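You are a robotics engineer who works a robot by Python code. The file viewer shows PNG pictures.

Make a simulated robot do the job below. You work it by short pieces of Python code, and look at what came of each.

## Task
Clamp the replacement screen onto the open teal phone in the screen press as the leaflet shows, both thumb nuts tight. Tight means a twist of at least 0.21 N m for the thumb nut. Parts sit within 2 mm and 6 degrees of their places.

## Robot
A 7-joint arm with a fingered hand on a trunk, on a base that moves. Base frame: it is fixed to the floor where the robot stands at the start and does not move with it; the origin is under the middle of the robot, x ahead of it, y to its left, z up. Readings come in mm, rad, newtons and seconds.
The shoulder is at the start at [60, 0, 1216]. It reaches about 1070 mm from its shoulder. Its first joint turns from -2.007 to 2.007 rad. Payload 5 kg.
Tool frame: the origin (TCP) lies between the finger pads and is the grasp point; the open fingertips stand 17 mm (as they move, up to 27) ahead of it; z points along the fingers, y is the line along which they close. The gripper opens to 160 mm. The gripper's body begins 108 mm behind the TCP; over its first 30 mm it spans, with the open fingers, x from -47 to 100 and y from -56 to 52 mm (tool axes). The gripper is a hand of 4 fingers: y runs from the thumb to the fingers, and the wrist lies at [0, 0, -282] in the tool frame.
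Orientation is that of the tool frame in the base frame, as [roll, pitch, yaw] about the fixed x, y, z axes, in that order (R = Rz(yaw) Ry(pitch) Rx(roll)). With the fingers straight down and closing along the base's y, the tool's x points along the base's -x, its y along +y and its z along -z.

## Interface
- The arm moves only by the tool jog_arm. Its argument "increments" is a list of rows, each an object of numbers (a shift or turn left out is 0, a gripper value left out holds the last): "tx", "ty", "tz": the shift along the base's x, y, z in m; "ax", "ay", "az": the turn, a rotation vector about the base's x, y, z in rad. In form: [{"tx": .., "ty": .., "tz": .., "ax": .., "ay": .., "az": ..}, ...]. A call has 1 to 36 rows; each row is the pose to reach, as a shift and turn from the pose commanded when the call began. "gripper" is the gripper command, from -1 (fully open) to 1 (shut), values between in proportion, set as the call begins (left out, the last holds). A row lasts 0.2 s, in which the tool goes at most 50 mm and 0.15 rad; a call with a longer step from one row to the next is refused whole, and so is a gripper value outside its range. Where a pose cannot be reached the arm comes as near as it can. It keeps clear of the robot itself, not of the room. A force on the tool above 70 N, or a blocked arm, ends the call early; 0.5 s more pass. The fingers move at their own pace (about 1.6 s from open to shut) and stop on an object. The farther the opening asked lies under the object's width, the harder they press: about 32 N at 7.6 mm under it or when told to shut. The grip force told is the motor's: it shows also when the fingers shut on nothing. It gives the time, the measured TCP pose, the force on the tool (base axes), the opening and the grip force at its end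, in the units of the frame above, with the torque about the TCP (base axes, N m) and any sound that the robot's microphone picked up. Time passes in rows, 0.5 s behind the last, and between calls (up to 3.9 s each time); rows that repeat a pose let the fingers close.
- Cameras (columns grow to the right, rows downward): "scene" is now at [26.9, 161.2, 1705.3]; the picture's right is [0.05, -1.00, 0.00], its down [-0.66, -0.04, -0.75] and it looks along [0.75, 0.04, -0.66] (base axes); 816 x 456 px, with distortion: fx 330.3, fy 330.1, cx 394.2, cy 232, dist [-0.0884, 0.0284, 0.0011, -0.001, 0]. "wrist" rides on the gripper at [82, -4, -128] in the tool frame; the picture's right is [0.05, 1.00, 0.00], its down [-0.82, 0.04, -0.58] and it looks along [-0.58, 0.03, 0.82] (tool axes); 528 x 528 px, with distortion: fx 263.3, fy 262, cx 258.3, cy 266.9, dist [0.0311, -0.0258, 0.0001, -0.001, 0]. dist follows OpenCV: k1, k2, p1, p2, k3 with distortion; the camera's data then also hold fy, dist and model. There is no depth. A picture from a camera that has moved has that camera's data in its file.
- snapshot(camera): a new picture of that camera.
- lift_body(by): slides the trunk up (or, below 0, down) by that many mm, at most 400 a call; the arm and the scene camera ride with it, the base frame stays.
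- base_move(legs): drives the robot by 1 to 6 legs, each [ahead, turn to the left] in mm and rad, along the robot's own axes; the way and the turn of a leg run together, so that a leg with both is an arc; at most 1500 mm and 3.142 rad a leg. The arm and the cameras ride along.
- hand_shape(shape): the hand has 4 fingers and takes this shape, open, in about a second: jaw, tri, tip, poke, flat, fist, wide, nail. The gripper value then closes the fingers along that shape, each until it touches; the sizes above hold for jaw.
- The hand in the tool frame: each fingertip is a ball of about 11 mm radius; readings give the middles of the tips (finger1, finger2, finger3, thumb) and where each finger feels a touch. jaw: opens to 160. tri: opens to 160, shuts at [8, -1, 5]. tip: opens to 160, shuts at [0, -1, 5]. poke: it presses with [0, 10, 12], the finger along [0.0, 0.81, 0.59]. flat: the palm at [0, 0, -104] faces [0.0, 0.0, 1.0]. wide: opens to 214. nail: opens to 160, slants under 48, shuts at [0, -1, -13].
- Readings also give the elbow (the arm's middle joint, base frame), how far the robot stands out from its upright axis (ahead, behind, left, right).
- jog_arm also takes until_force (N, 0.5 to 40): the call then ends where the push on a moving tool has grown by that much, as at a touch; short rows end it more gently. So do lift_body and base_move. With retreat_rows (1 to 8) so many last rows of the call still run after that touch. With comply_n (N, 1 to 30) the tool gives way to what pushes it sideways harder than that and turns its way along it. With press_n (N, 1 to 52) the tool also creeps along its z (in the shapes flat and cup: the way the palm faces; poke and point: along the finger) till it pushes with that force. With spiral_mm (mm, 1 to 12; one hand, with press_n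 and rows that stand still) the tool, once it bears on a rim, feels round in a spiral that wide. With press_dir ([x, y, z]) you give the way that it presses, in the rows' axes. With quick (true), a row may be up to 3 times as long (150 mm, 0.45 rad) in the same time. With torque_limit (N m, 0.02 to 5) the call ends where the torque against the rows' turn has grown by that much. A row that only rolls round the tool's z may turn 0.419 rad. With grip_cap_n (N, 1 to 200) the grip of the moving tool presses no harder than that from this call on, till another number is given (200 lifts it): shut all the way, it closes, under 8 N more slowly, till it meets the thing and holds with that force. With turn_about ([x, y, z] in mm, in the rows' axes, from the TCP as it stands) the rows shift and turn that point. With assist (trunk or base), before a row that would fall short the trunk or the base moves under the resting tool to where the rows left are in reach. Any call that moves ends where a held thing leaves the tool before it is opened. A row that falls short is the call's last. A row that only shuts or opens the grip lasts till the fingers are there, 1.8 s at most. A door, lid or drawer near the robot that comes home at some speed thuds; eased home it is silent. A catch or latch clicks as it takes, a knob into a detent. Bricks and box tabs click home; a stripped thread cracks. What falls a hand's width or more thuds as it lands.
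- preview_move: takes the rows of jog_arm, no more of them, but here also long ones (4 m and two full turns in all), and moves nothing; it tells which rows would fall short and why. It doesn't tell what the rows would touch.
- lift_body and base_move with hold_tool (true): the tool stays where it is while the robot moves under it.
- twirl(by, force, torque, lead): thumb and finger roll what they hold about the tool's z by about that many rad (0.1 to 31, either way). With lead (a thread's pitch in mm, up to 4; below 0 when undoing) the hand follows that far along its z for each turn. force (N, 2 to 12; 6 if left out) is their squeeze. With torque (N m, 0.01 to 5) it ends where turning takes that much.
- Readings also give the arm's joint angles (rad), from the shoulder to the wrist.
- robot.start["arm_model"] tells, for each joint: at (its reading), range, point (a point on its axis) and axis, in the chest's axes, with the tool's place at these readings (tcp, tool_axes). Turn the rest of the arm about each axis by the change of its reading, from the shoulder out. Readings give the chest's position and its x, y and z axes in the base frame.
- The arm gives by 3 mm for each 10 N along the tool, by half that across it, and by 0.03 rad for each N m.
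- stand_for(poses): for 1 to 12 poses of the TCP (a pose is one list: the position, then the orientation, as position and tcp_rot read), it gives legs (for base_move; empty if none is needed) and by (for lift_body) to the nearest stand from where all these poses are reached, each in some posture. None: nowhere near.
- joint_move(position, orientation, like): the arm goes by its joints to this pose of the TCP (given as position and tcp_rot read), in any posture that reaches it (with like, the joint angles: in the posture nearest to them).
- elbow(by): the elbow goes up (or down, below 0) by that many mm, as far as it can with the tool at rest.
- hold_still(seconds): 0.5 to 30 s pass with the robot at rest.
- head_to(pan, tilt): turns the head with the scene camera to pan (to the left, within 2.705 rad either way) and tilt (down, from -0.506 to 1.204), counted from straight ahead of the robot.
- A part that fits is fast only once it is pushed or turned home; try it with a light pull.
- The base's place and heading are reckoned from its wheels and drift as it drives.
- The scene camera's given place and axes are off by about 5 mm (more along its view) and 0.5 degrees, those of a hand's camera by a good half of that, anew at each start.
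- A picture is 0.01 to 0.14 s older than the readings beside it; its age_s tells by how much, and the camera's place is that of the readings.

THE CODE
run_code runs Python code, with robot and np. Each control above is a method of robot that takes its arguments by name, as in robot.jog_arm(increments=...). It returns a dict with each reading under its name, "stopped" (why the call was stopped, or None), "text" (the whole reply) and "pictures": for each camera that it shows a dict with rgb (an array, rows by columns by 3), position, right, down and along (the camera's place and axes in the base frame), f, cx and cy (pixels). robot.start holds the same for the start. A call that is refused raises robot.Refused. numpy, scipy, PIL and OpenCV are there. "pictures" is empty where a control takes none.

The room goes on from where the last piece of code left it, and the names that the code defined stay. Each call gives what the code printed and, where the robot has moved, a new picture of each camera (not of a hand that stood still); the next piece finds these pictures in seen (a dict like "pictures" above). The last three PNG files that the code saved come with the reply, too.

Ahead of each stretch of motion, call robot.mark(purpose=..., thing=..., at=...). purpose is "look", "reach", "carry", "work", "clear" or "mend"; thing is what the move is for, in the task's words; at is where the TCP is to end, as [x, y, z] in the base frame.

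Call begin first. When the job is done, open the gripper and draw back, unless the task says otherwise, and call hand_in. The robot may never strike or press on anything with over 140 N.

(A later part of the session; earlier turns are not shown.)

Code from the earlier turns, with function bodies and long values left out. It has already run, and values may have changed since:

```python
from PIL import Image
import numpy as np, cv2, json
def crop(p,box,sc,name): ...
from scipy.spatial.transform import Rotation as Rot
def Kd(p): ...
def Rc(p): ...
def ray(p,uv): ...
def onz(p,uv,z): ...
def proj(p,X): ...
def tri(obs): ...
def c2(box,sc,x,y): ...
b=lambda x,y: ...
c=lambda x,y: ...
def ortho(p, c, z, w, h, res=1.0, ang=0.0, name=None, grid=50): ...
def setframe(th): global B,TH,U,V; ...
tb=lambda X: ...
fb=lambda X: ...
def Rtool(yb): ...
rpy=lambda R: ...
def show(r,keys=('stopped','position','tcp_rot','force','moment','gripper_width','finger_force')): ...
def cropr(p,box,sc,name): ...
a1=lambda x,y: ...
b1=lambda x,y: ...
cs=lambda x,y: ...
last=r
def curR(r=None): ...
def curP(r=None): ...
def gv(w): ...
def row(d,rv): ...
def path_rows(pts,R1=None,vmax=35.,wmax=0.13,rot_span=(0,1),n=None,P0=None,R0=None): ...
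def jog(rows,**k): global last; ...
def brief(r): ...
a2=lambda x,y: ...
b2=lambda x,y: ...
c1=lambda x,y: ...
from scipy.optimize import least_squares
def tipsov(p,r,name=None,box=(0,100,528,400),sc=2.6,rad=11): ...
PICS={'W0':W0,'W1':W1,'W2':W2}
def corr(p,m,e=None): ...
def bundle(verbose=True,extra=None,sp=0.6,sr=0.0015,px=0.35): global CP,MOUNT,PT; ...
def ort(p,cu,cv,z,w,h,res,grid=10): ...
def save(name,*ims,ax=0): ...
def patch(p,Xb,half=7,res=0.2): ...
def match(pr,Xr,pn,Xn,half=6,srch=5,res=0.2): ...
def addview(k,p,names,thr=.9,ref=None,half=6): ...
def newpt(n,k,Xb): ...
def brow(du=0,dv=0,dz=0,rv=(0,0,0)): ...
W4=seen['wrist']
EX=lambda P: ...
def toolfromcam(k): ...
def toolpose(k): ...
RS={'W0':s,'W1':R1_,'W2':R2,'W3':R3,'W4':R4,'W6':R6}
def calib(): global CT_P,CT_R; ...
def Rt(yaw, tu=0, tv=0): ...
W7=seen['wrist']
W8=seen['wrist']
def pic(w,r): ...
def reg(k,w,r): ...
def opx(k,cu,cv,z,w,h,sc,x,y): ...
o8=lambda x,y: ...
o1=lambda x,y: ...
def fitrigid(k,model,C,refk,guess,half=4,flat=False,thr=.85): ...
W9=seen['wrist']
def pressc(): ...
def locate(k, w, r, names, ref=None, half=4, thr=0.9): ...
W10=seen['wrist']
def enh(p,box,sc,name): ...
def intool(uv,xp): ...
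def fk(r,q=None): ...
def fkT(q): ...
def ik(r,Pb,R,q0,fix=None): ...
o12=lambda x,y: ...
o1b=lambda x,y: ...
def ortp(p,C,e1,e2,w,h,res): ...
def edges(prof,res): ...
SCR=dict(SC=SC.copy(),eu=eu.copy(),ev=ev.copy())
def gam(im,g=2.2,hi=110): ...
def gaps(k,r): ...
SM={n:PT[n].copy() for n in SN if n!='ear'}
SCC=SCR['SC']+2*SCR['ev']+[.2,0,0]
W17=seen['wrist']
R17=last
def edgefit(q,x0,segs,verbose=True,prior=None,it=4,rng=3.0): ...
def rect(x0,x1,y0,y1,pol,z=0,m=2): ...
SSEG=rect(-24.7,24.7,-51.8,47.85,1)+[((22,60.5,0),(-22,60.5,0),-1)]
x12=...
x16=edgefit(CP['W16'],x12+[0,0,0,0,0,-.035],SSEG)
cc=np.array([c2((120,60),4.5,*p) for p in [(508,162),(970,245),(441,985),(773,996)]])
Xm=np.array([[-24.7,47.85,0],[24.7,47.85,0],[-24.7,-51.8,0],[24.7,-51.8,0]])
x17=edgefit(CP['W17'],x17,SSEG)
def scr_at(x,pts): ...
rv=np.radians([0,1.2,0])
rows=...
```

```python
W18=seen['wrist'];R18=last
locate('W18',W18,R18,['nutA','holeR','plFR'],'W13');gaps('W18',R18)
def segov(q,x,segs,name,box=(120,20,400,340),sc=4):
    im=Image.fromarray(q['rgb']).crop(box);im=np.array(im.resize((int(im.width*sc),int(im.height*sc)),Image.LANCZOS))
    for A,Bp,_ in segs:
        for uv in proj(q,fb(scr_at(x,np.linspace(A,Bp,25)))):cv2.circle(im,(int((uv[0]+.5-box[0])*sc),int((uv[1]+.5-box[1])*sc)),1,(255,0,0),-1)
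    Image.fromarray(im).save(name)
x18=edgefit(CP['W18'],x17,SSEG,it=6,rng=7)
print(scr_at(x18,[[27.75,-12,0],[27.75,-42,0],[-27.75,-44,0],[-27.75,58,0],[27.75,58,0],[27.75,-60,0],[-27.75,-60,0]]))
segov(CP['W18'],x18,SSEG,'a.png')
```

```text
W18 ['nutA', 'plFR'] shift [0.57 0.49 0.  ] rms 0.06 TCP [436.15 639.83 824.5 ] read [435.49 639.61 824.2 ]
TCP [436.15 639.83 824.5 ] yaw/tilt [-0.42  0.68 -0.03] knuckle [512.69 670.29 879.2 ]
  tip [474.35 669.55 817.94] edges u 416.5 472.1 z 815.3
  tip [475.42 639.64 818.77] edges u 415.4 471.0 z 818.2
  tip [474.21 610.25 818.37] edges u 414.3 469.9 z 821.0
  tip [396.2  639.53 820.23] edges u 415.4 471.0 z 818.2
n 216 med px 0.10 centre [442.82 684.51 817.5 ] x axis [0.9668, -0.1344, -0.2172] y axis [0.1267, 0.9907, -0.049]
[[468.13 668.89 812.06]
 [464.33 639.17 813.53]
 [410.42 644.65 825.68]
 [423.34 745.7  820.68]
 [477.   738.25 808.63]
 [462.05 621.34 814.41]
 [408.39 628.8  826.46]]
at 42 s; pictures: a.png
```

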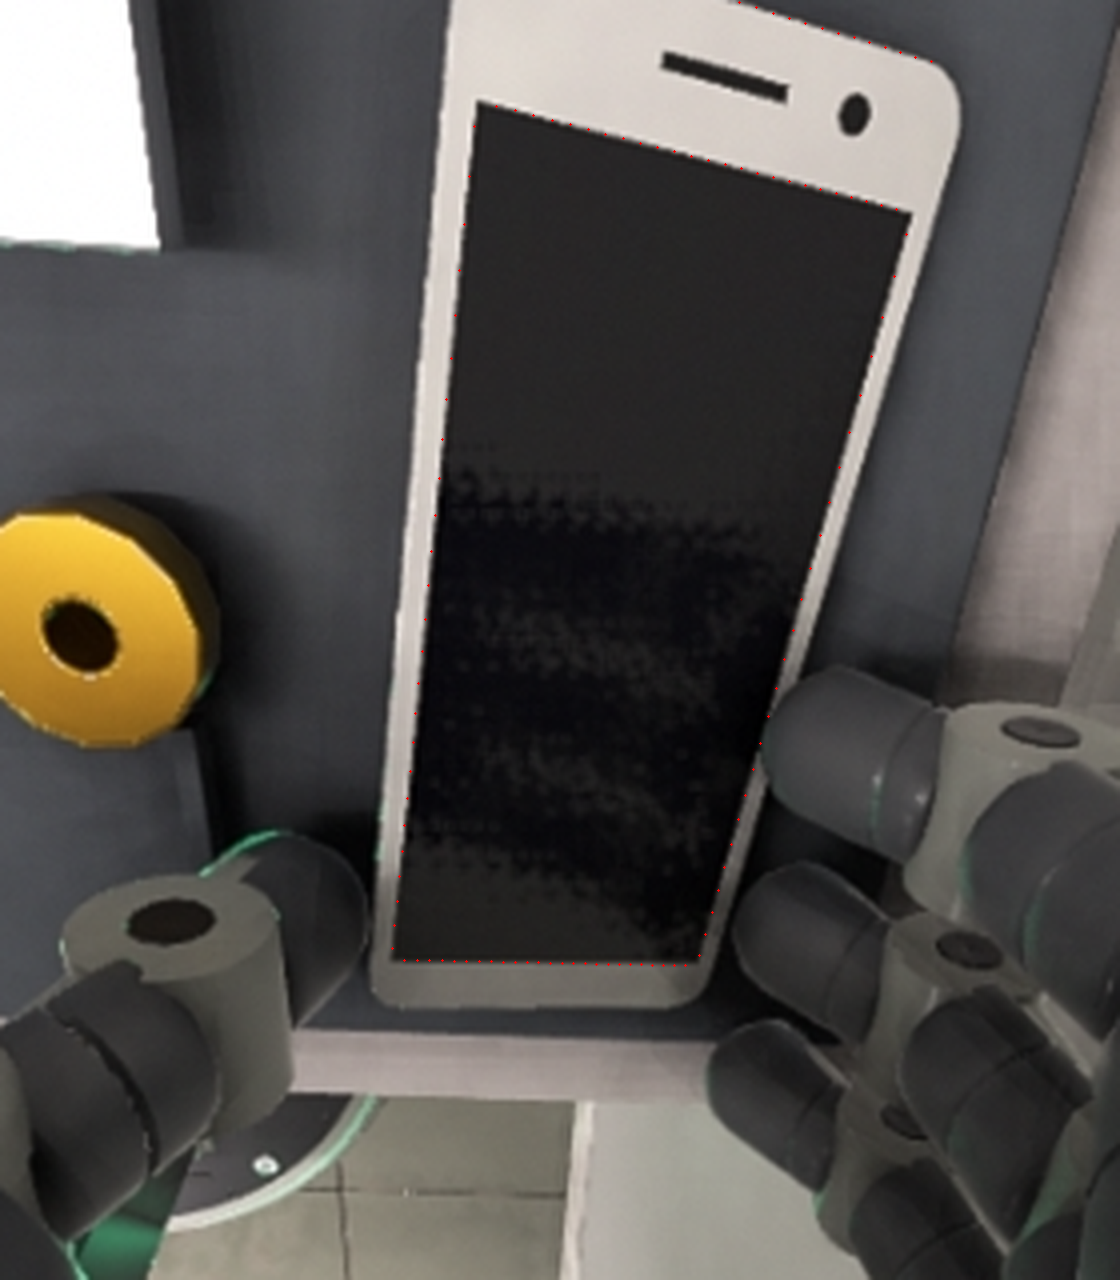

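```python
robot.mark(purpose='mend',thing='replacement screen',at=[float(x) for x in fb([436,640,824])])
rows=[brow(0,0,1.7),brow(0,0,3.3),brow(-1.0,0,3.4),brow(-2.0,0,3.4),brow(-2.8,0,3.4)]
r=jog(rows,until_force=4)
```

```text
t 43.4 stop None | pos [434.45 641.01 826.  ] yaw -0.46 tilt(u,v) 0.72 0.05 | F [0.2 1.  0.3] M [-0.04 -0.02 -0.02] | w 54.7 f 0.1
    {'fingertips': [[29.8, 38.5, 5.8], [0.1, 39.2, 6.2], [-29.3, 38.2, 6.6], [-0.6, -40.0, 3.8]], 'touch': [[29.7, 34.0, 14.6], None, None, None], 'joint angles': [0.312, 1.007, -0.656, 1.791, 0.735, 0.791, -0.134], "joints allow a turn about the tool's z of": [3.665, -4.189]}
at 43 s; pictures: scene, wrist
```

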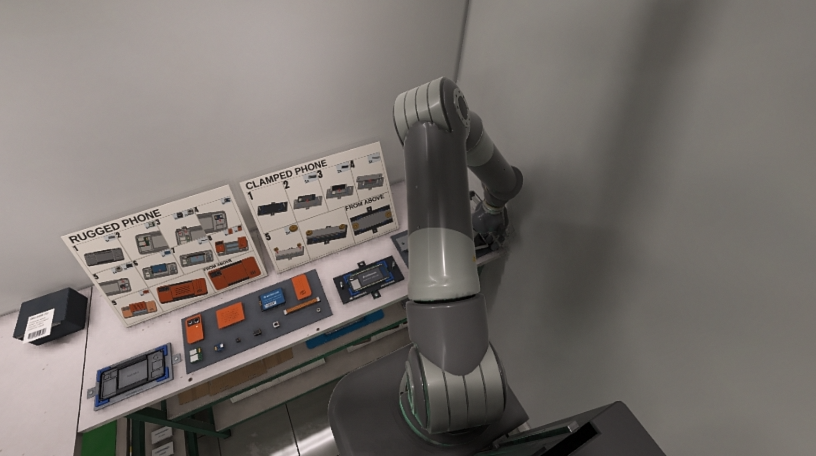

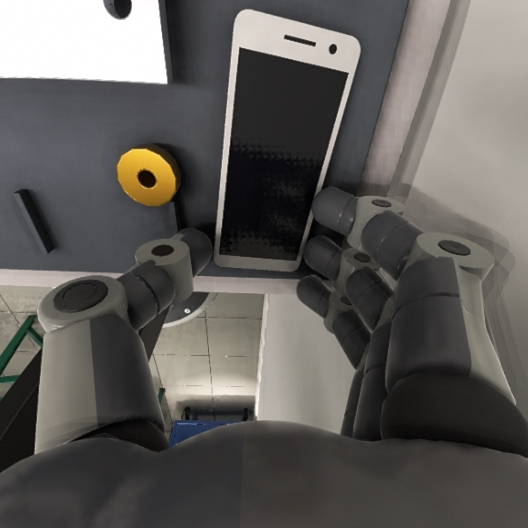

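```python
def scrcheck(k,x0,box=(120,0,400,340)):
    locate(k,seen['wrist'],last,['nutA','holeR','plFR'],'W13')
    P,R=toolpose(k);y=tb(R[:,1]);z=tb(R[:,2]);print('TCP',P,'yaw/tilt',np.degrees([np.arctan2(y[1],y[0]),z[0],z[1]]),'knuckle',tb(fb(P)+R@[31,78.6+.19*(last['gripper_width']-63),-53.8]))
    x=edgefit(CP[k],x0,SSEG,it=7,rng=9);Rm=Rot.from_rotvec(x[3:]).as_matrix()
    for t,sx in zip(last['fingertips'],(1,1,1,-1)):
        X=tb(fb(P)+R@t);l=Rm.T@(X-x[:3]);print('  tip',X,'in screen axes: out %.1f along %.1f above top %.1f'%(l[0]*sx-27.75,l[1],l[2]),'edge',scr_at(x,[27.75*sx,l[1],0]))
    segov(CP[k],x,SSEG,'a.png',box,3.6);return x
x19=scrcheck('W19',(x17+x18)/2*np.r_[1,1,1,1,.3,1]+[-1.5,0,-1,0,0,0])
```

```text
W19 ['nutA', 'plFR'] shift [-0.34 -0.2   0.27] rms 0.06 TCP [433.76 640.3  826.82] read [434.45 641.01 826.  ]
TCP [433.76 640.3  826.82] yaw/tilt [-0.4   0.67 -0.06] knuckle [510.37 670.81 881.48]
n 218 med px 0.11 centre [440.8  685.13 815.67] x axis [0.9883, -0.1294, -0.0805] y axis [0.1233, 0.9894, -0.0761]
  tip [472.54 669.82 821.44] in screen axes: out 5.1 along -11.7 above top 7.6 edge [466.78 669.99 814.32]
  tip [473.03 640.12 821.07] in screen axes: out 9.5 along -41.0 above top 5.3 edge [463.17 641.   816.55]
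  tip [471.83 610.72 820.69] in screen axes: out 12.1 along -70.2 above top 2.9 edge [459.57 612.1  818.77]
  tip [393.81 639.98 822.55] in screen axes: out 13.4 along -51.0 above top -0.3 edge [407.08 638.26 821.78]
at 43 s; pictures: a.png
```

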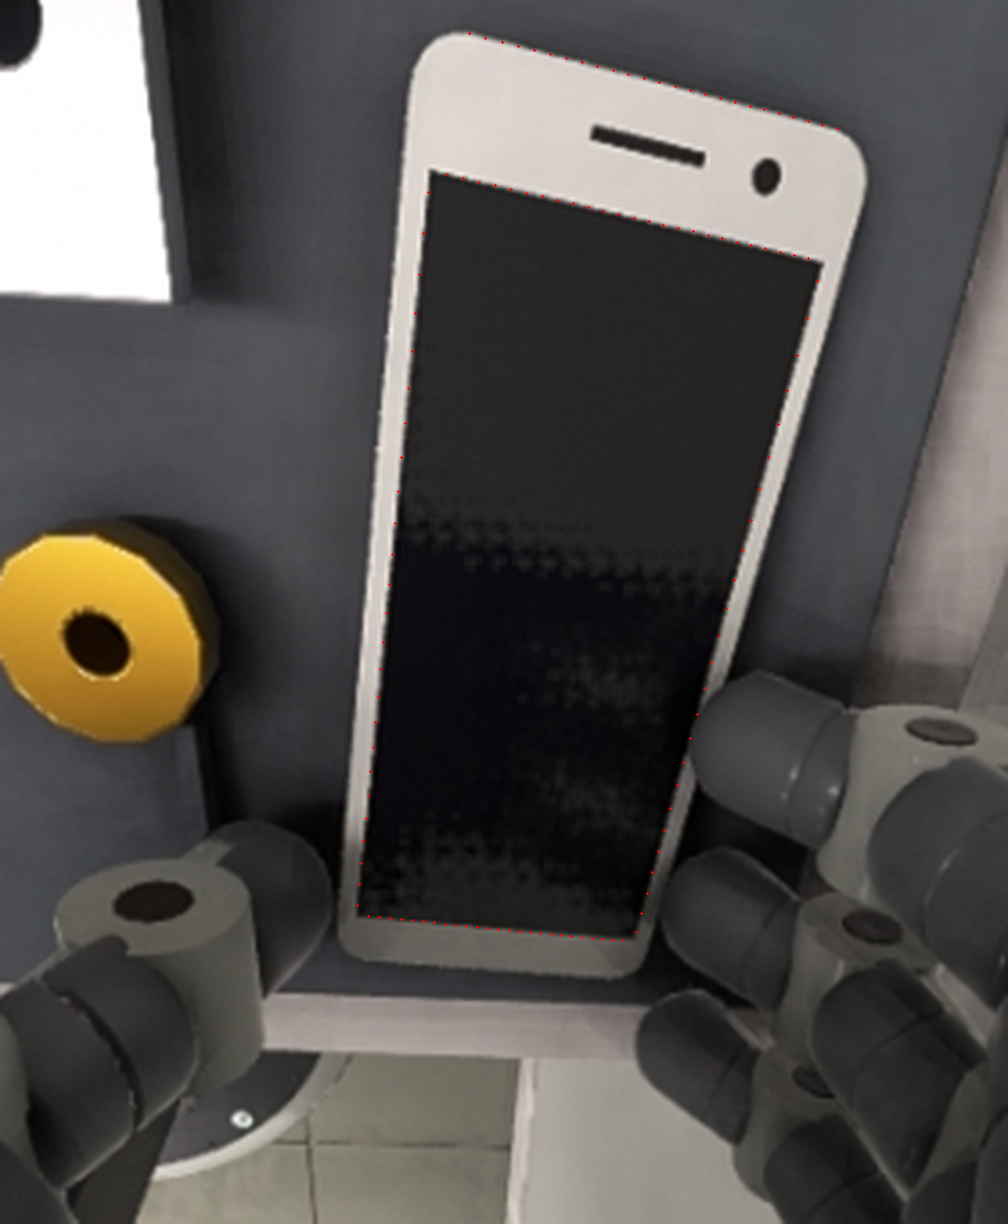

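```python
rows=[brow(1.4,0,-.1),brow(2.5,0,-.9),brow(3.1,0,-1.8),brow(3.3,0,-2.6),brow(3.3,0,-3.2),brow(3.3,0,-3.6)]
r=jog(rows,until_force=4.5)
```

```text
t 45.1 stop None | pos [436.99 640.07 824.6 ] yaw -0.46 tilt(u,v) 0.66 0.05 | F [-0.61 -0.18  1.2 ] M [-0.05 -0.02 -0.01] | w 55.0 f 0.1
    {'fingertips': [[29.5, 38.1, 6.3], [-0.3, 38.2, 6.2], [-29.3, 38.2, 6.6], [-0.6, -40.0, 3.8]], 'touch': [[29.8, 29.9, 12.0], [0.6, 76.6, -53.7], None, [0.0, -42.7, 15.8]], 'joint angles': [0.321, 1.016, -0.653, 1.78, 0.735, 0.791, -0.138], "joints allow a turn about the tool's z of": [3.665, -4.189]}
at 45 s; pictures: scene, wrist
```

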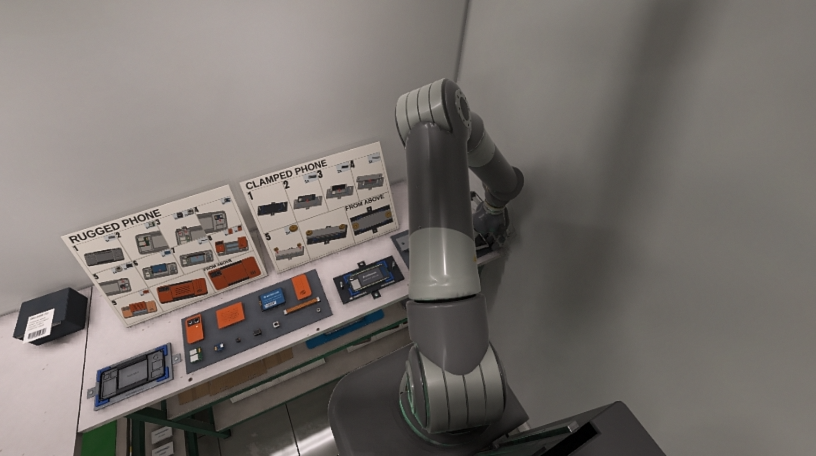

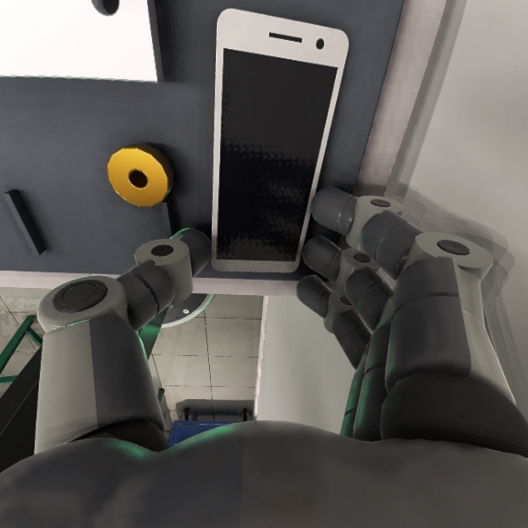

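```python
x20=scrcheck('W20',x19*np.r_[1,1,1,1,.3,1])
```

```text
W20 ['nutA', 'plFR'] shift [ 0.08 -0.3  -0.46] rms 0.09 TCP [437.   639.66 824.23] read [436.99 640.07 824.6 ]
TCP [437.   639.66 824.23] yaw/tilt [-0.44  0.63  0.03] knuckle [513.72 670.04 878.89]
n 209 med px 0.10 centre [440.29 684.62 816.22] x axis [0.9919, -0.0821, -0.0971] y axis [0.0755, 0.9947, -0.0699]
  tip [475.39 668.87 818.36] in screen axes: out 8.2 along -13.2 above top 4.7 edge [466.82 669.25 814.44]
  tip [475.26 639.07 818.45] in screen axes: out 10.5 along -42.8 above top 3.0 edge [464.58 639.75 816.52]
  tip [475.04 610.07 818.03] in screen axes: out 12.7 along -71.7 above top 0.7 edge [462.4  611.07 818.53]
  tip [397.04 639.37 819.99] in screen axes: out 11.8 along -48.5 above top -3.5 edge [409.1  638.62 822.31]
at 45 s; pictures: a.png
```

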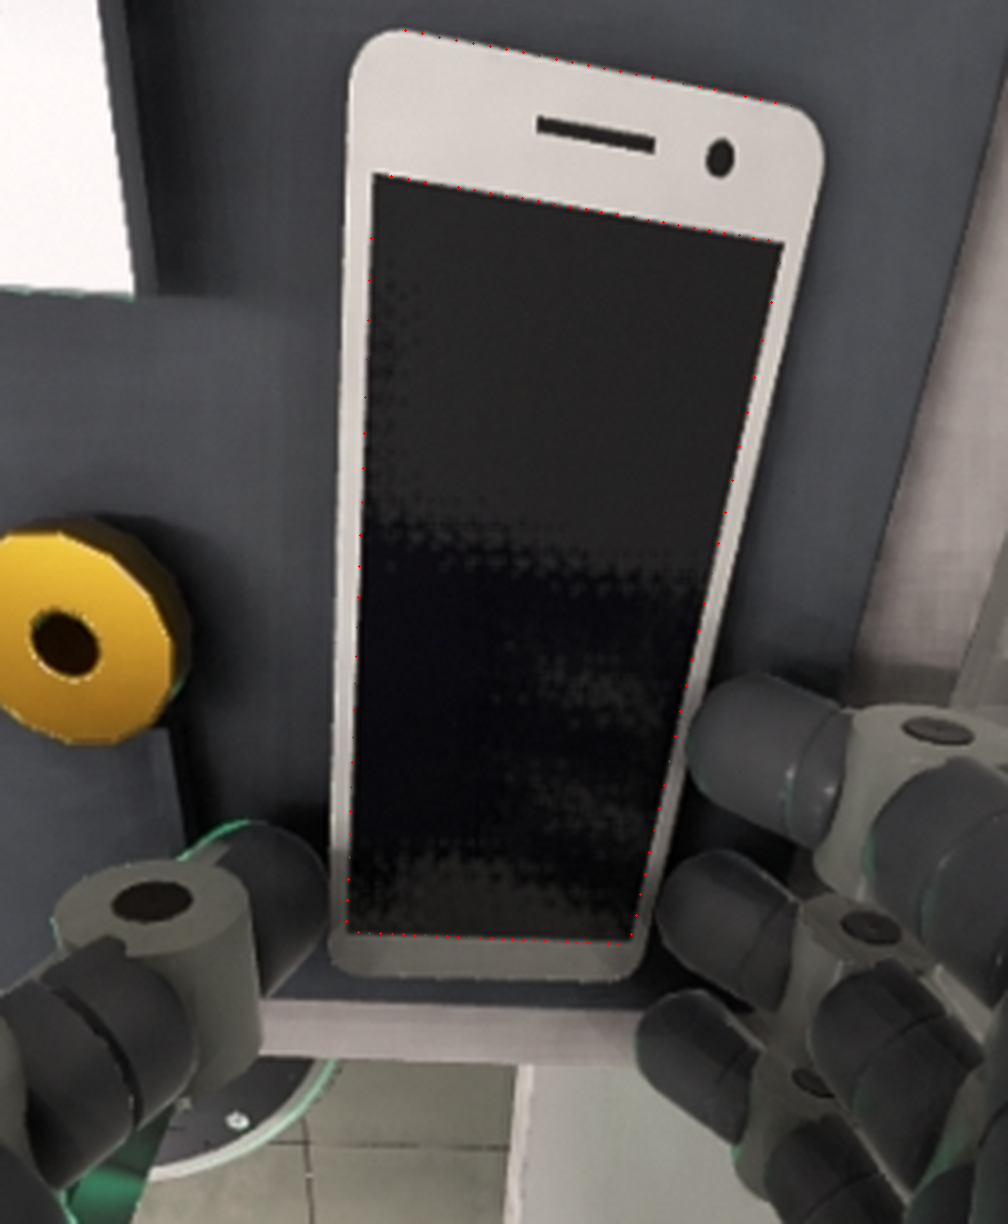

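```python
robot.mark(purpose='reach',thing='replacement screen',at=[float(x) for x in fb([437,640,824])])
r=jog([brow(0,0,0)]*5,gripper=gv(47.5),grip_cap_n=7)
```

```text
t 47.2 stop stopped in row 5: the held thing left the tool; the commanded pose is now the measured one | pos [437.25 640.18 824.6 ] yaw -0.46 tilt(u,v) 0.66 0.05 | F [0.48 0.12 1.  ] M [ 0.02  0.01 -0.02] | w 46.7 f 0.0
    {'mean force': [0.03, 0.01, 0.74], 'fingertips': [[30.6, 33.8, 6.3], [0.0, 33.8, 6.9], [-30.2, 35.3, 6.5], [0.3, -35.0, 3.9]], 'touch': [None, None, None, [0.5, -39.5, 17.9]], 'joint angles': [0.321, 1.016, -0.653, 1.78, 0.735, 0.792, -0.138], "joints allow a turn about the tool's z of": [3.665, -4.189], 'stopped in row 5': 'the held thing left the tool; the commanded pose is now the measured one'}
at 47 s; pictures: scene, wrist
```

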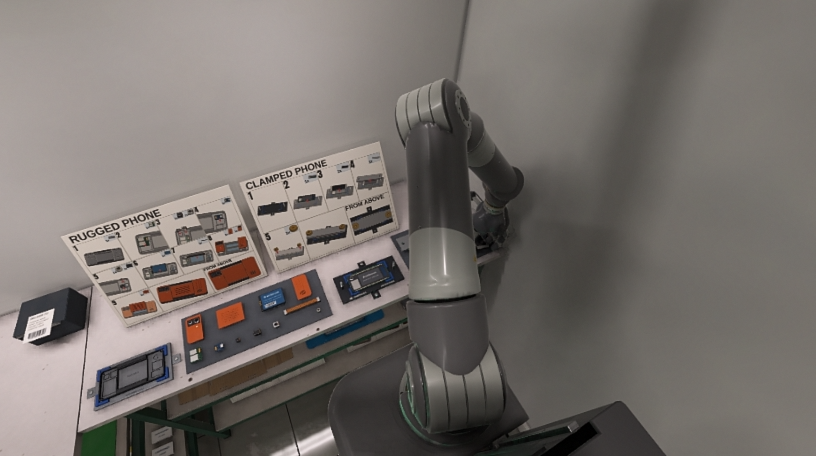

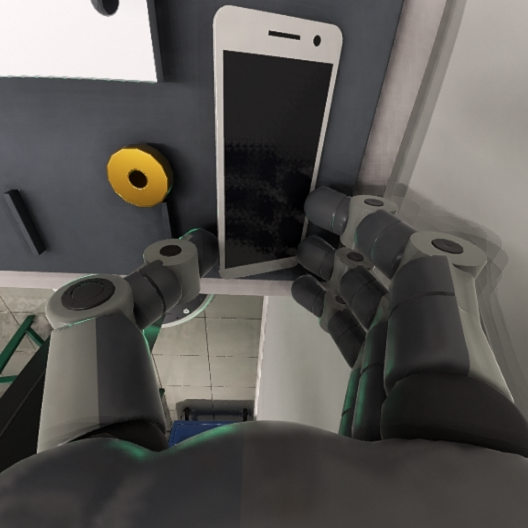

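```python
x21=scrcheck('W21',x20*np.r_[1,1,1,1,1,.4])
```

```text
W21 ['nutA', 'plFR'] shift [ 0.06 -0.27 -0.31] rms 0.05 TCP [437.24 639.8  824.38] read [437.25 640.18 824.6 ]
TCP [437.24 639.8  824.38] yaw/tilt [-0.43  0.61  0.02] knuckle [512.39 670.22 879.  ]
n 206 med px 0.10 centre [442.27 684.47 819.69] x axis [0.929, -0.0281, -0.3691] y axis [0.0254, 0.9996, -0.0123]
  tip [471.33 670.15 818.46] in screen axes: out 0.1 along -13.6 above top 9.6 edge [467.7  670.14 809.61]
  tip [471.11 639.56 817.84] in screen axes: out 1.0 along -44.1 above top 8.8 edge [466.92 639.57 809.99]
  tip [472.38 609.35 818.24] in screen axes: out 2.9 along -74.3 above top 9.6 edge [466.16 609.41 810.36]
  tip [402.28 640.37 820.11] in screen axes: out 8.3 along -45.1 above top -14.5 edge [415.34 640.16 830.49]
at 47 s; pictures: a.png
```

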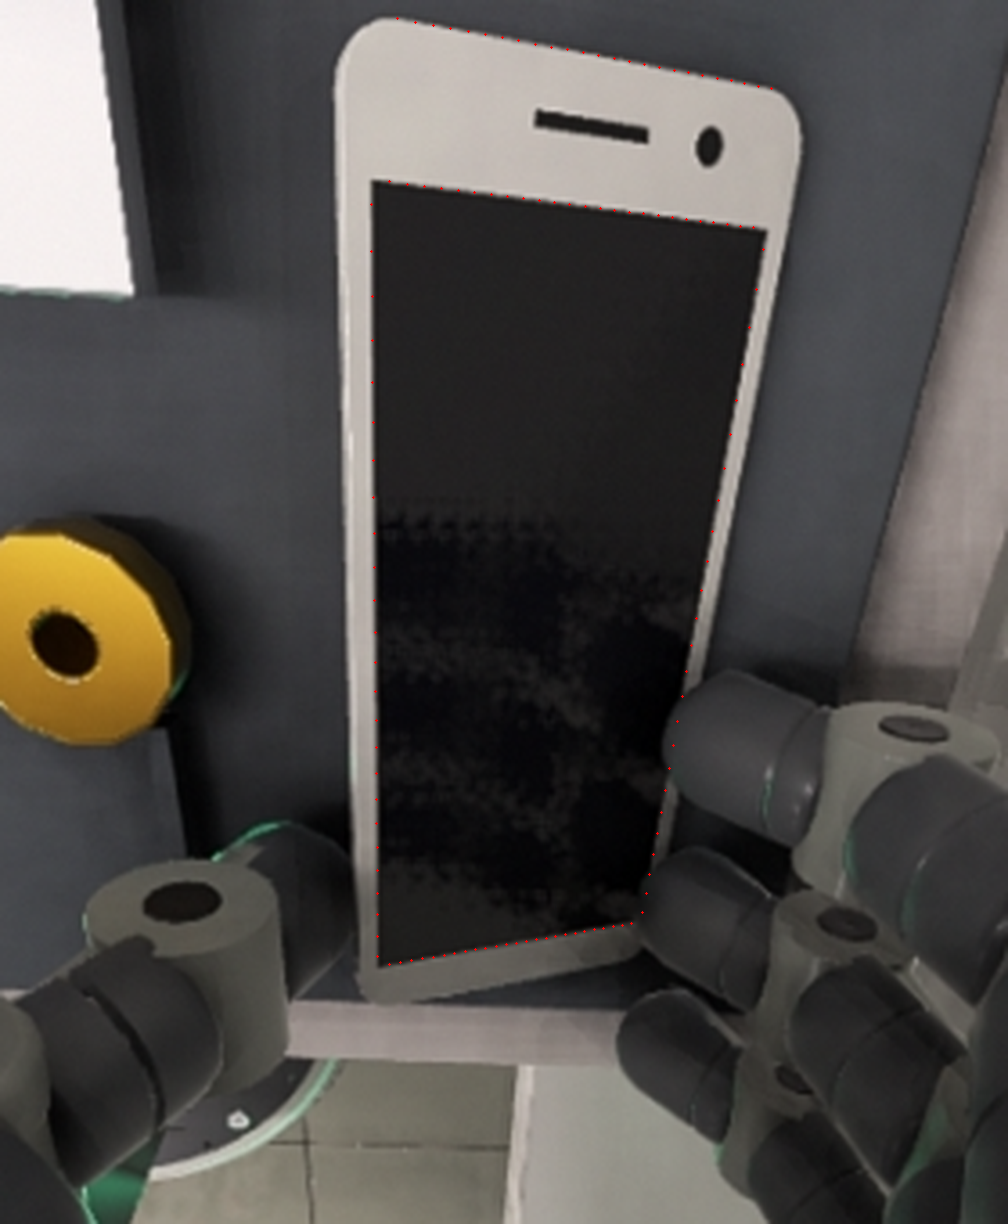

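```python
def shift(a,b_,box):
    A=cv2.cvtColor(a['rgb'],cv2.COLOR_RGB2GRAY).astype('f4')[box[1]:box[3],box[0]:box[2]];Bm=cv2.cvtColor(b_['rgb'],cv2.COLOR_RGB2GRAY).astype('f4')[box[1]:box[3],box[0]:box[2]]
    Wm=np.eye(2,3,dtype='f4');cc,Wm=cv2.findTransformECC(A,Bm,Wm,cv2.MOTION_TRANSLATION,(3,100,1e-6),None,1);return round(cc,3),Wm[:,2]
for n,w in [('W8',W8),('W9',W9),('W10',W10)]:
    print(n,shift(W7,w,(280,156,310,184)),shift(W7,w,(235,220,285,290)))
crop(W4,(195,130,335,190),9,'a.png')
crop(W4,(200,280,310,335),11,'b.png')
crop(seen['wrist'],(120,160,420,340),4.4,'c.png')
```

```text
W8 (0.984, array([-0.23, -0.04], dtype=float32)) (0.981, array([-0.15, -0.15], dtype=float32))
W9 (0.984, array([-0.22, -0.05], dtype=float32)) (0.983, array([-0.15, -0.16], dtype=float32))
W10 (0.982, array([-0.22, -0.07], dtype=float32)) (0.981, array([-0.16, -0.18], dtype=float32))
at 47 s; pictures: a.png, b.png, c.png
```

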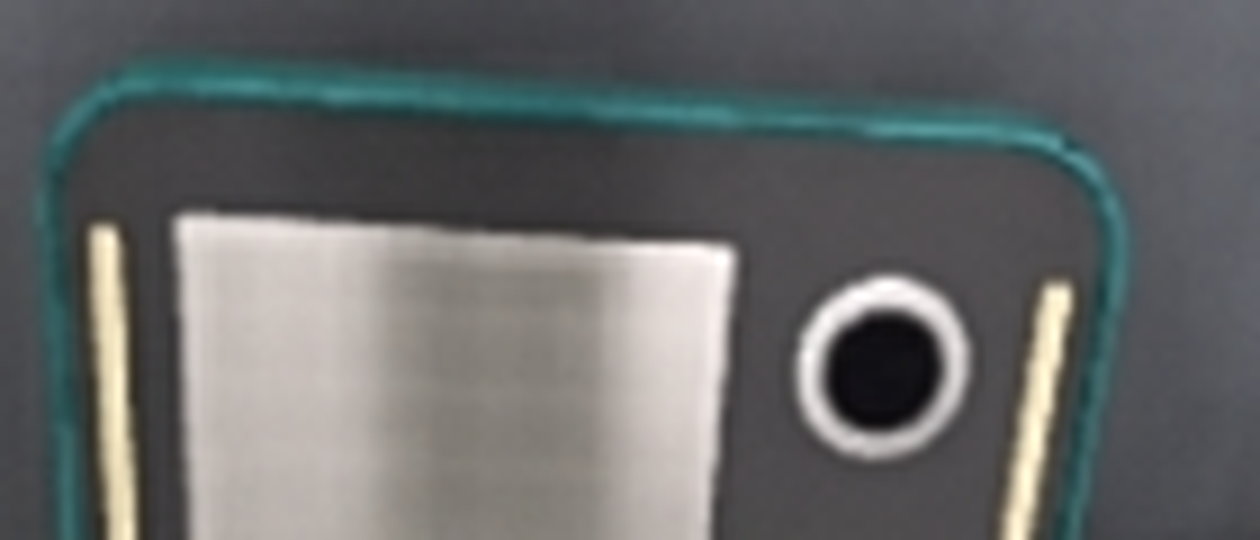

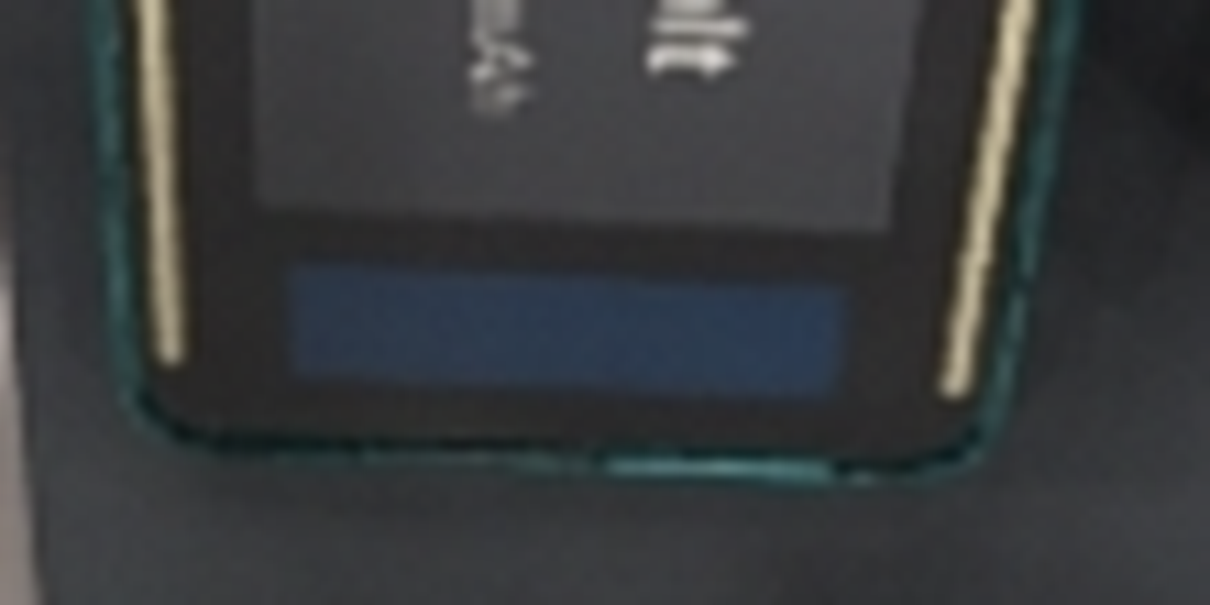

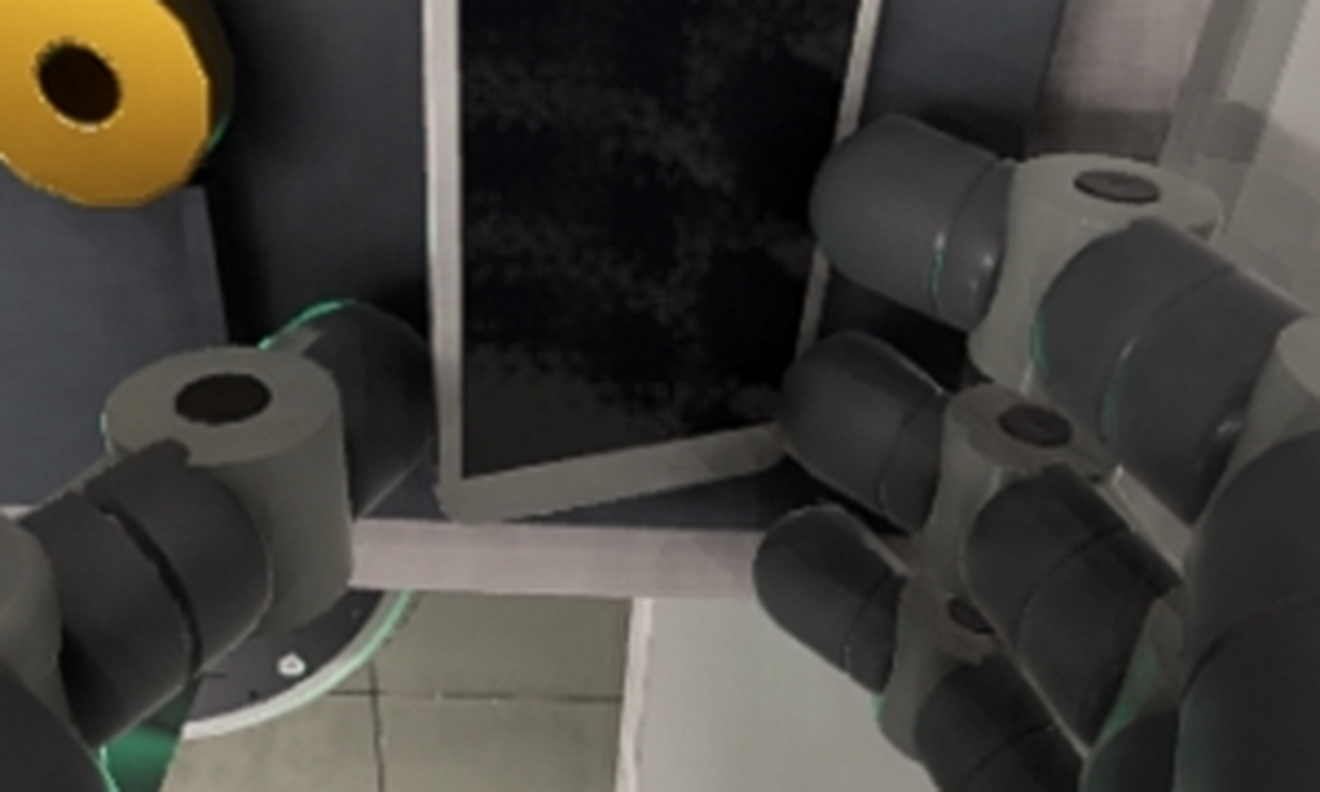

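```python
robot.mark(purpose='mend',thing='replacement screen',at=[float(x) for x in fb([444,682,850])])
rows=[brow(0.9*f,42*f,0.35*min(1,4*f)) for f in (.04,.14,.28,.43,.58,.73,.87,.96,1)]
r=jog(rows,until_force=6)
```

```text
t 49.6 stop None | pos [437.36 682.97 824.9 ] yaw -0.34 tilt(u,v) 0.66 -0.06 | F [ 0.09 -0.58  1.2 ] M [-0.03  0.   -0.02] | w 47.2 f 0.0
    {'fingertips': [[30.7, 35.4, 5.4], [0.0, 33.8, 6.9], [-30.2, 35.3, 6.5], [-0.5, -36.3, 4.0]], 'touch': [None, None, None, [2.7, -45.9, 10.2]], 'joint angles': [0.284, 1.065, -0.668, 1.667, 0.684, 0.864, -0.047], "joints allow a turn about the tool's z of": [3.491, -4.189]}
at 50 s; pictures: scene, wrist
```

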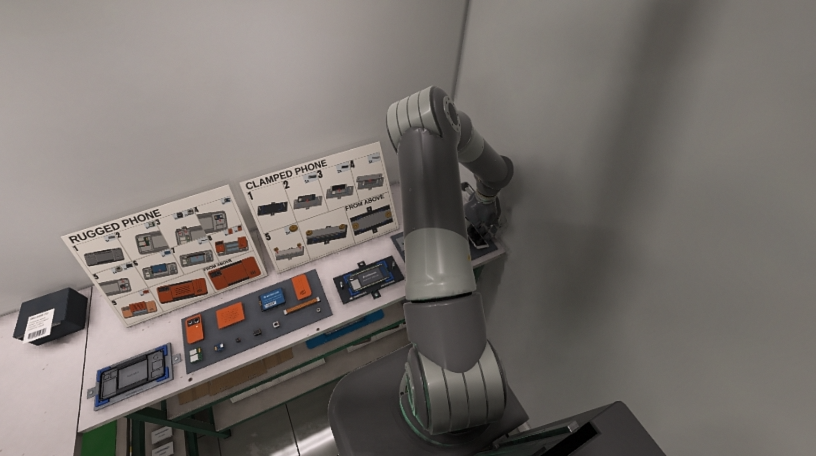

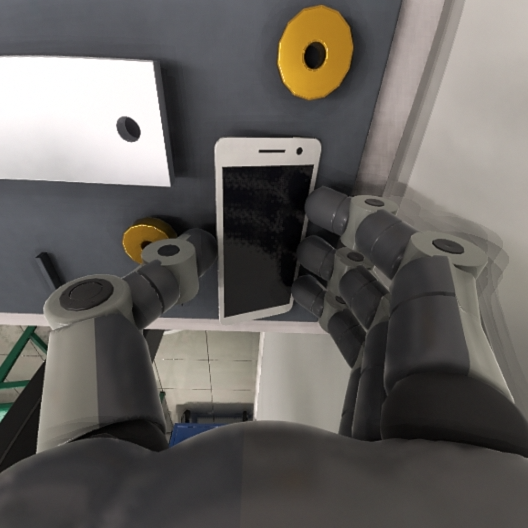

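```python
def scrcheck(k,x0,box=(100,60,420,400),fix=('nutA','holeR','plFR','nutB'),segs=None,ref='W13',rng=9):
    segs=segs or SSEG
    try: locate(k,seen['wrist'],last,list(fix),ref)
    except Exception as e: print('no fix',e);PICS.pop(k,None);RS.pop(k,None)
    P,R=toolpose(k);y=tb(R[:,1]);z=tb(R[:,2]);print('TCP',P,'yaw/tilt',np.degrees([np.arctan2(y[1],y[0]),np.arcsin(z[0]),np.arcsin(z[1])]),'knuckle',tb(fb(P)+R@[31,76.6+.25*(last['gripper_width']-55),-53.8]))
    x=edgefit(CP[k],x0,segs,it=7,rng=rng);Rm=Rot.from_rotvec(x[3:]).as_matrix();print('theta',np.degrees(np.arcsin(-Rm[2,0])),'hinge',scr_at(x,[[27.75,-55,-3.3],[27.75,55,-3.3]]).tolist())
    for t in last['fingertips']:
        X=tb(fb(P)+R@t);l=Rm.T@(X-x[:3]);print('  tip',X,'in screen axes',l)
    segov(CP[k],x,segs,'a.png',box,3.6);return x
x22=scrcheck('W22',x21,fix=('holeR','plFR','nutB'))
```

```text
W22 ['holeR', 'plFR'] shift [ 0.78 -0.16 -0.04] rms 0.11 TCP [438.47 682.5  824.75] read [437.36 682.97 824.9 ]
TCP [438.47 682.5  824.75] yaw/tilt [-0.31  0.65 -0.08] knuckle [512.66 713.17 879.36]
n 211 med px 0.10 centre [441.82 684.79 819.64] x axis [0.9421, -0.0254, -0.3343] y axis [0.021, 0.9996, -0.0169]
theta 19.530825644842327 hinge [[465.70772620612087, 629.0771175366217, 808.1838322236856], [468.0169693430974, 739.0372225389317, 806.32837971411]]
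  tip [474.09 713.01 819.72] in screen axes [29.66 28.88 11.12]
  tip [472.34 682.31 818.24] in screen axes [29.28 -1.81  8.87]
  tip [473.68 652.11 818.69] in screen axes [ 31.16 -31.99   9.47]
  tip [402.21 682.19 820.34] in screen axes [-37.48  -3.44 -12.62]
at 50 s; pictures: a.png
```

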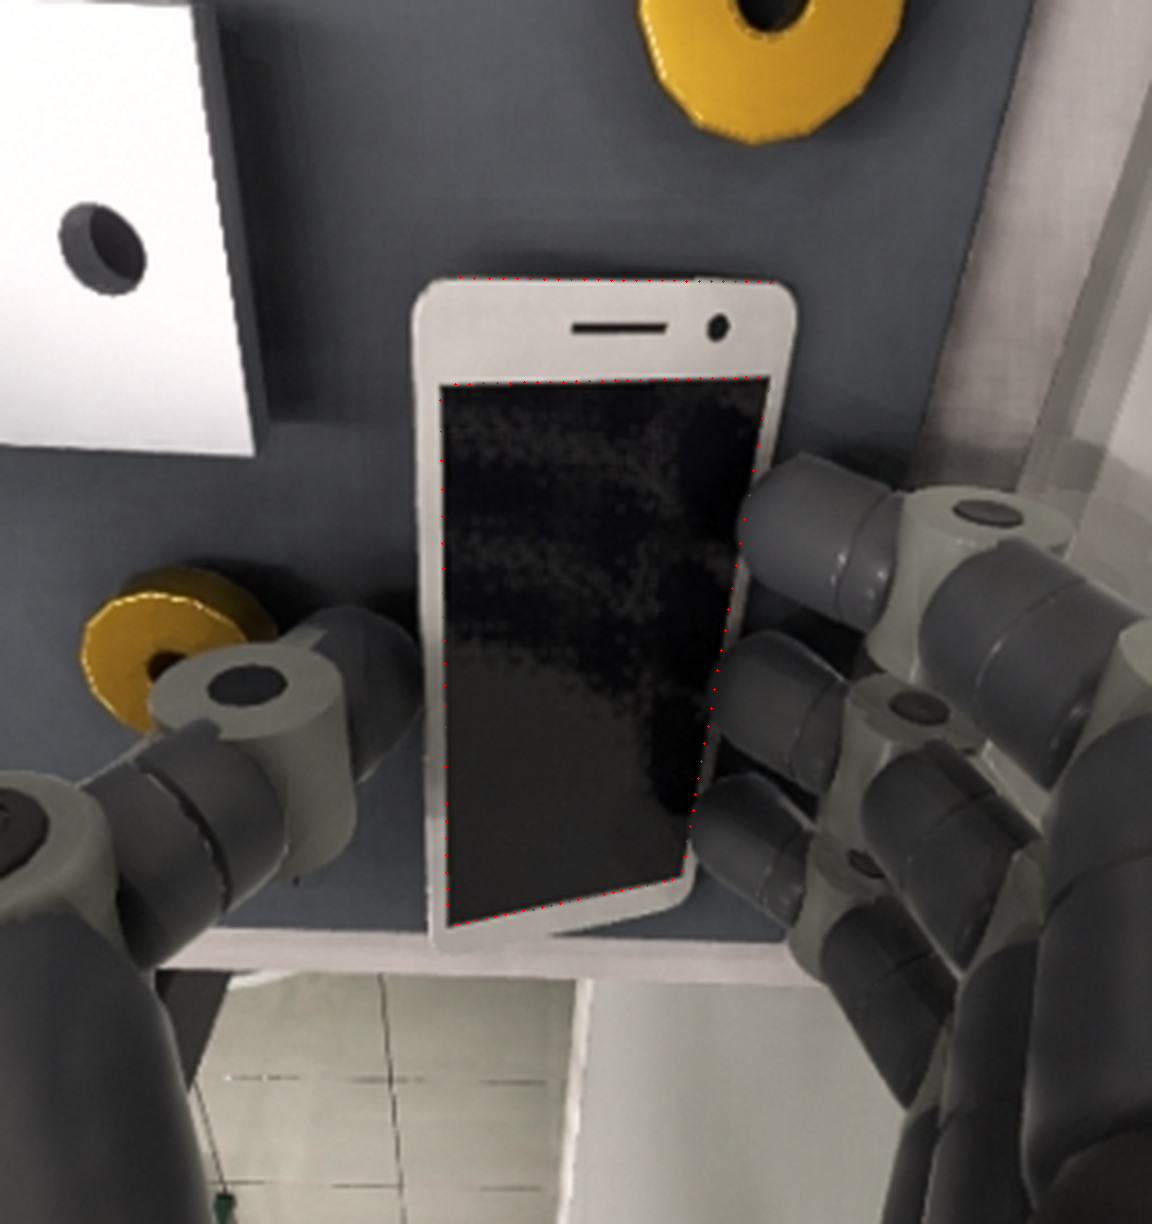

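```python
rv=np.radians([0,-1.3,0])
rows=[brow(1.6,0,.3,rv*.4),brow(3.0,0,.6,rv*.8),brow(4.0,0,.9,rv)]
r=jog(rows,gripper=gv(36),grip_cap_n=4,until_force=10)
```

```text
t 50.7 stop None | pos [442.2  682.38 823.9 ] yaw -0.40 tilt(u,v) 1.70 -0.01 | F [0.26 0.11 0.3 ] M [ 0.   -0.07 -0.01] | w 36.0 f 2.6
    {'fingertips': [[30.0, 28.5, 6.2], [0.5, 27.2, 6.0], [-30.7, 27.2, 5.7], [0.5, -29.0, 2.6]], 'touch': [None, [3.3, 26.0, 18.3], None, None], 'joint angles': [0.279, 1.063, -0.672, 1.674, 0.695, 0.84, -0.044], "joints allow a turn about the tool's z of": [3.491, -4.189]}
at 51 s; pictures: scene, wrist
```

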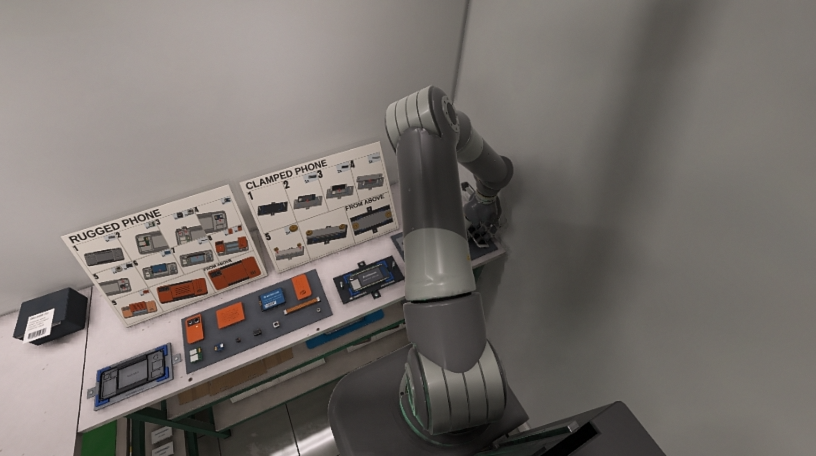

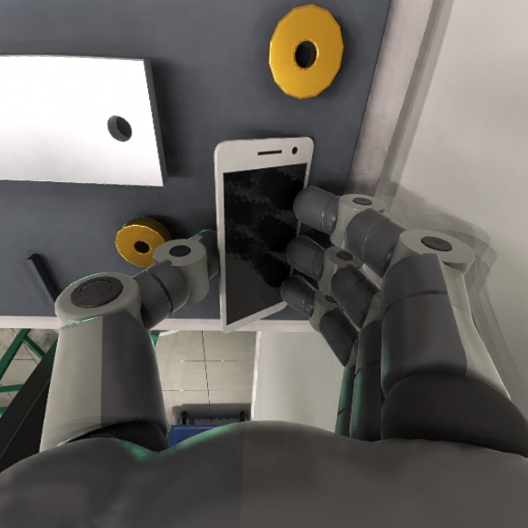

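```python
def hinged(x,dth,du=0):
    H=scr_at(x,[27.75,0,-3.3]);Rm=Rot.from_rotvec(x[3:]);Rn=Rm*Rot.from_rotvec([0,np.radians(dth),0])
    return np.r_[H+[du,0,0]-Rn.apply([27.75,0,-3.3]),Rn.as_rotvec()]
SSEG2=[((-22,-51.8,0),(20,-51.8,0),1),((22,47.85,0),(-22,47.85,0),1),((-24.7,45,0),(-24.7,-49,0),1),((24.7,36,0),(24.7,46,0),1),((22,60.5,0),(-22,60.5,0),-1)]
x23=scrcheck('W23',hinged(x22,6),fix=('holeR','plFR'),segs=SSEG2)
```

```text
W23 ['holeR', 'plFR'] shift [-0.05 -0.32  0.57] rms 0.15 TCP [441.86 682.25 824.96] read [442.2  682.38 823.9 ]
TCP [441.86 682.25 824.96] yaw/tilt [-0.32  1.7  -0.05] knuckle [512.26 712.9  880.85]
n 163 med px 0.10 centre [444.57 684.75 822.97] x axis [0.8543, -0.0087, -0.5197] y axis [0.0132, 0.9999, 0.0051]
theta 31.31240654240132 hinge [[465.8343027986305, 629.5525425810429, 805.4515753017276], [467.2906569508723, 739.5414883644429, 806.0091038117826]]
  tip [470.7  712.09 819.59] in screen axes [23.84 27.66 10.38]
  tip [469.23 682.6  819.77] in screen axes [22.75 -1.84 10.1 ]
  tip [469.04 651.4  820.09] in screen axes [ 22.7  -33.04  10.63]
  tip [412.95 682.91 821.5 ] in screen axes [-26.23  -2.26 -17.67]
at 51 s; pictures: a.png
```

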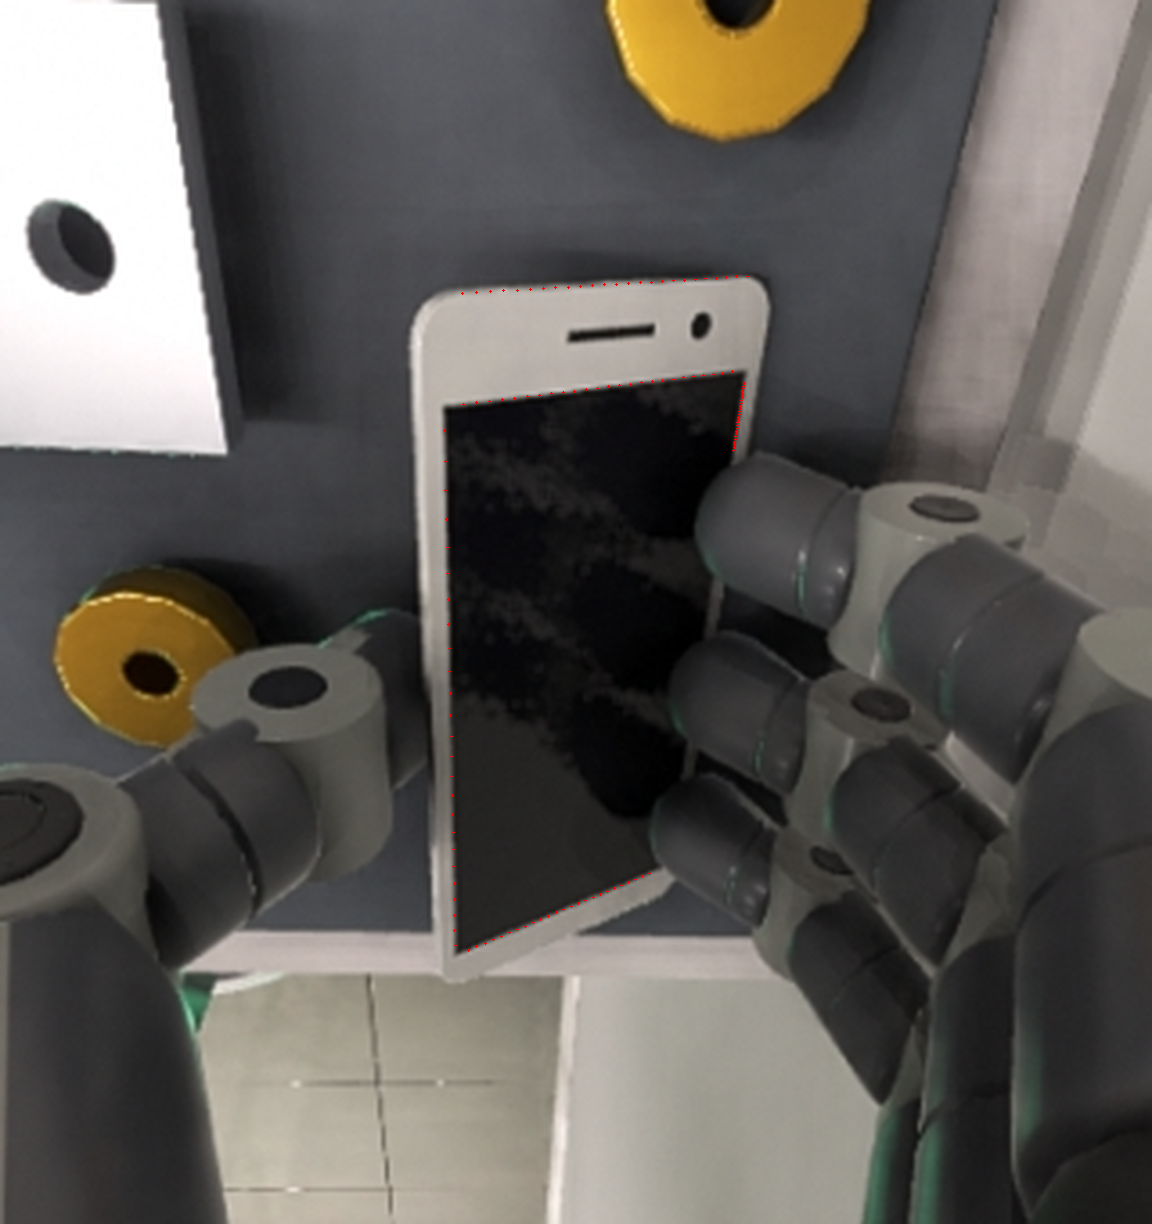

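```python
rv=np.radians([0,-4.5,0])
rows=[brow(3.5,0,1.8,rv*.45),brow(6.5,0,3.0,rv*.85),brow(8.0,0,3.5,rv)]
r=jog(rows,gripper=gv(20),grip_cap_n=4,until_force=12)
```

```text
t 51.7 stop stopped in row 3: the held thing left the tool; the commanded pose is now the measured one | pos [446.5 681.8 826.6] yaw -0.47 tilt(u,v) 4.16 0.14 | F [ 0.68 -0.71  2.8 ] M [-0.   -0.09  0.04] | w 24.1 f 4.1
    {'fingertips': [[30.3, 23.1, 6.6], [0.2, 24.2, 7.3], [-30.4, 24.5, 7.0], [-0.5, -24.6, 4.2]], 'touch': [[25.8, 21.4, 19.1], [-4.4, 21.7, 19.2], [-33.5, 21.4, 19.2], [0.7, -18.6, -9.2]], 'joint angles': [0.255, 1.056, -0.684, 1.698, 0.717, 0.787, -0.028], "joints allow a turn about the tool's z of": [3.491, -4.189], 'stopped in row 3': 'the held thing left the tool; the commanded pose is now the measured one'}
at 52 s; pictures: scene, wrist
```

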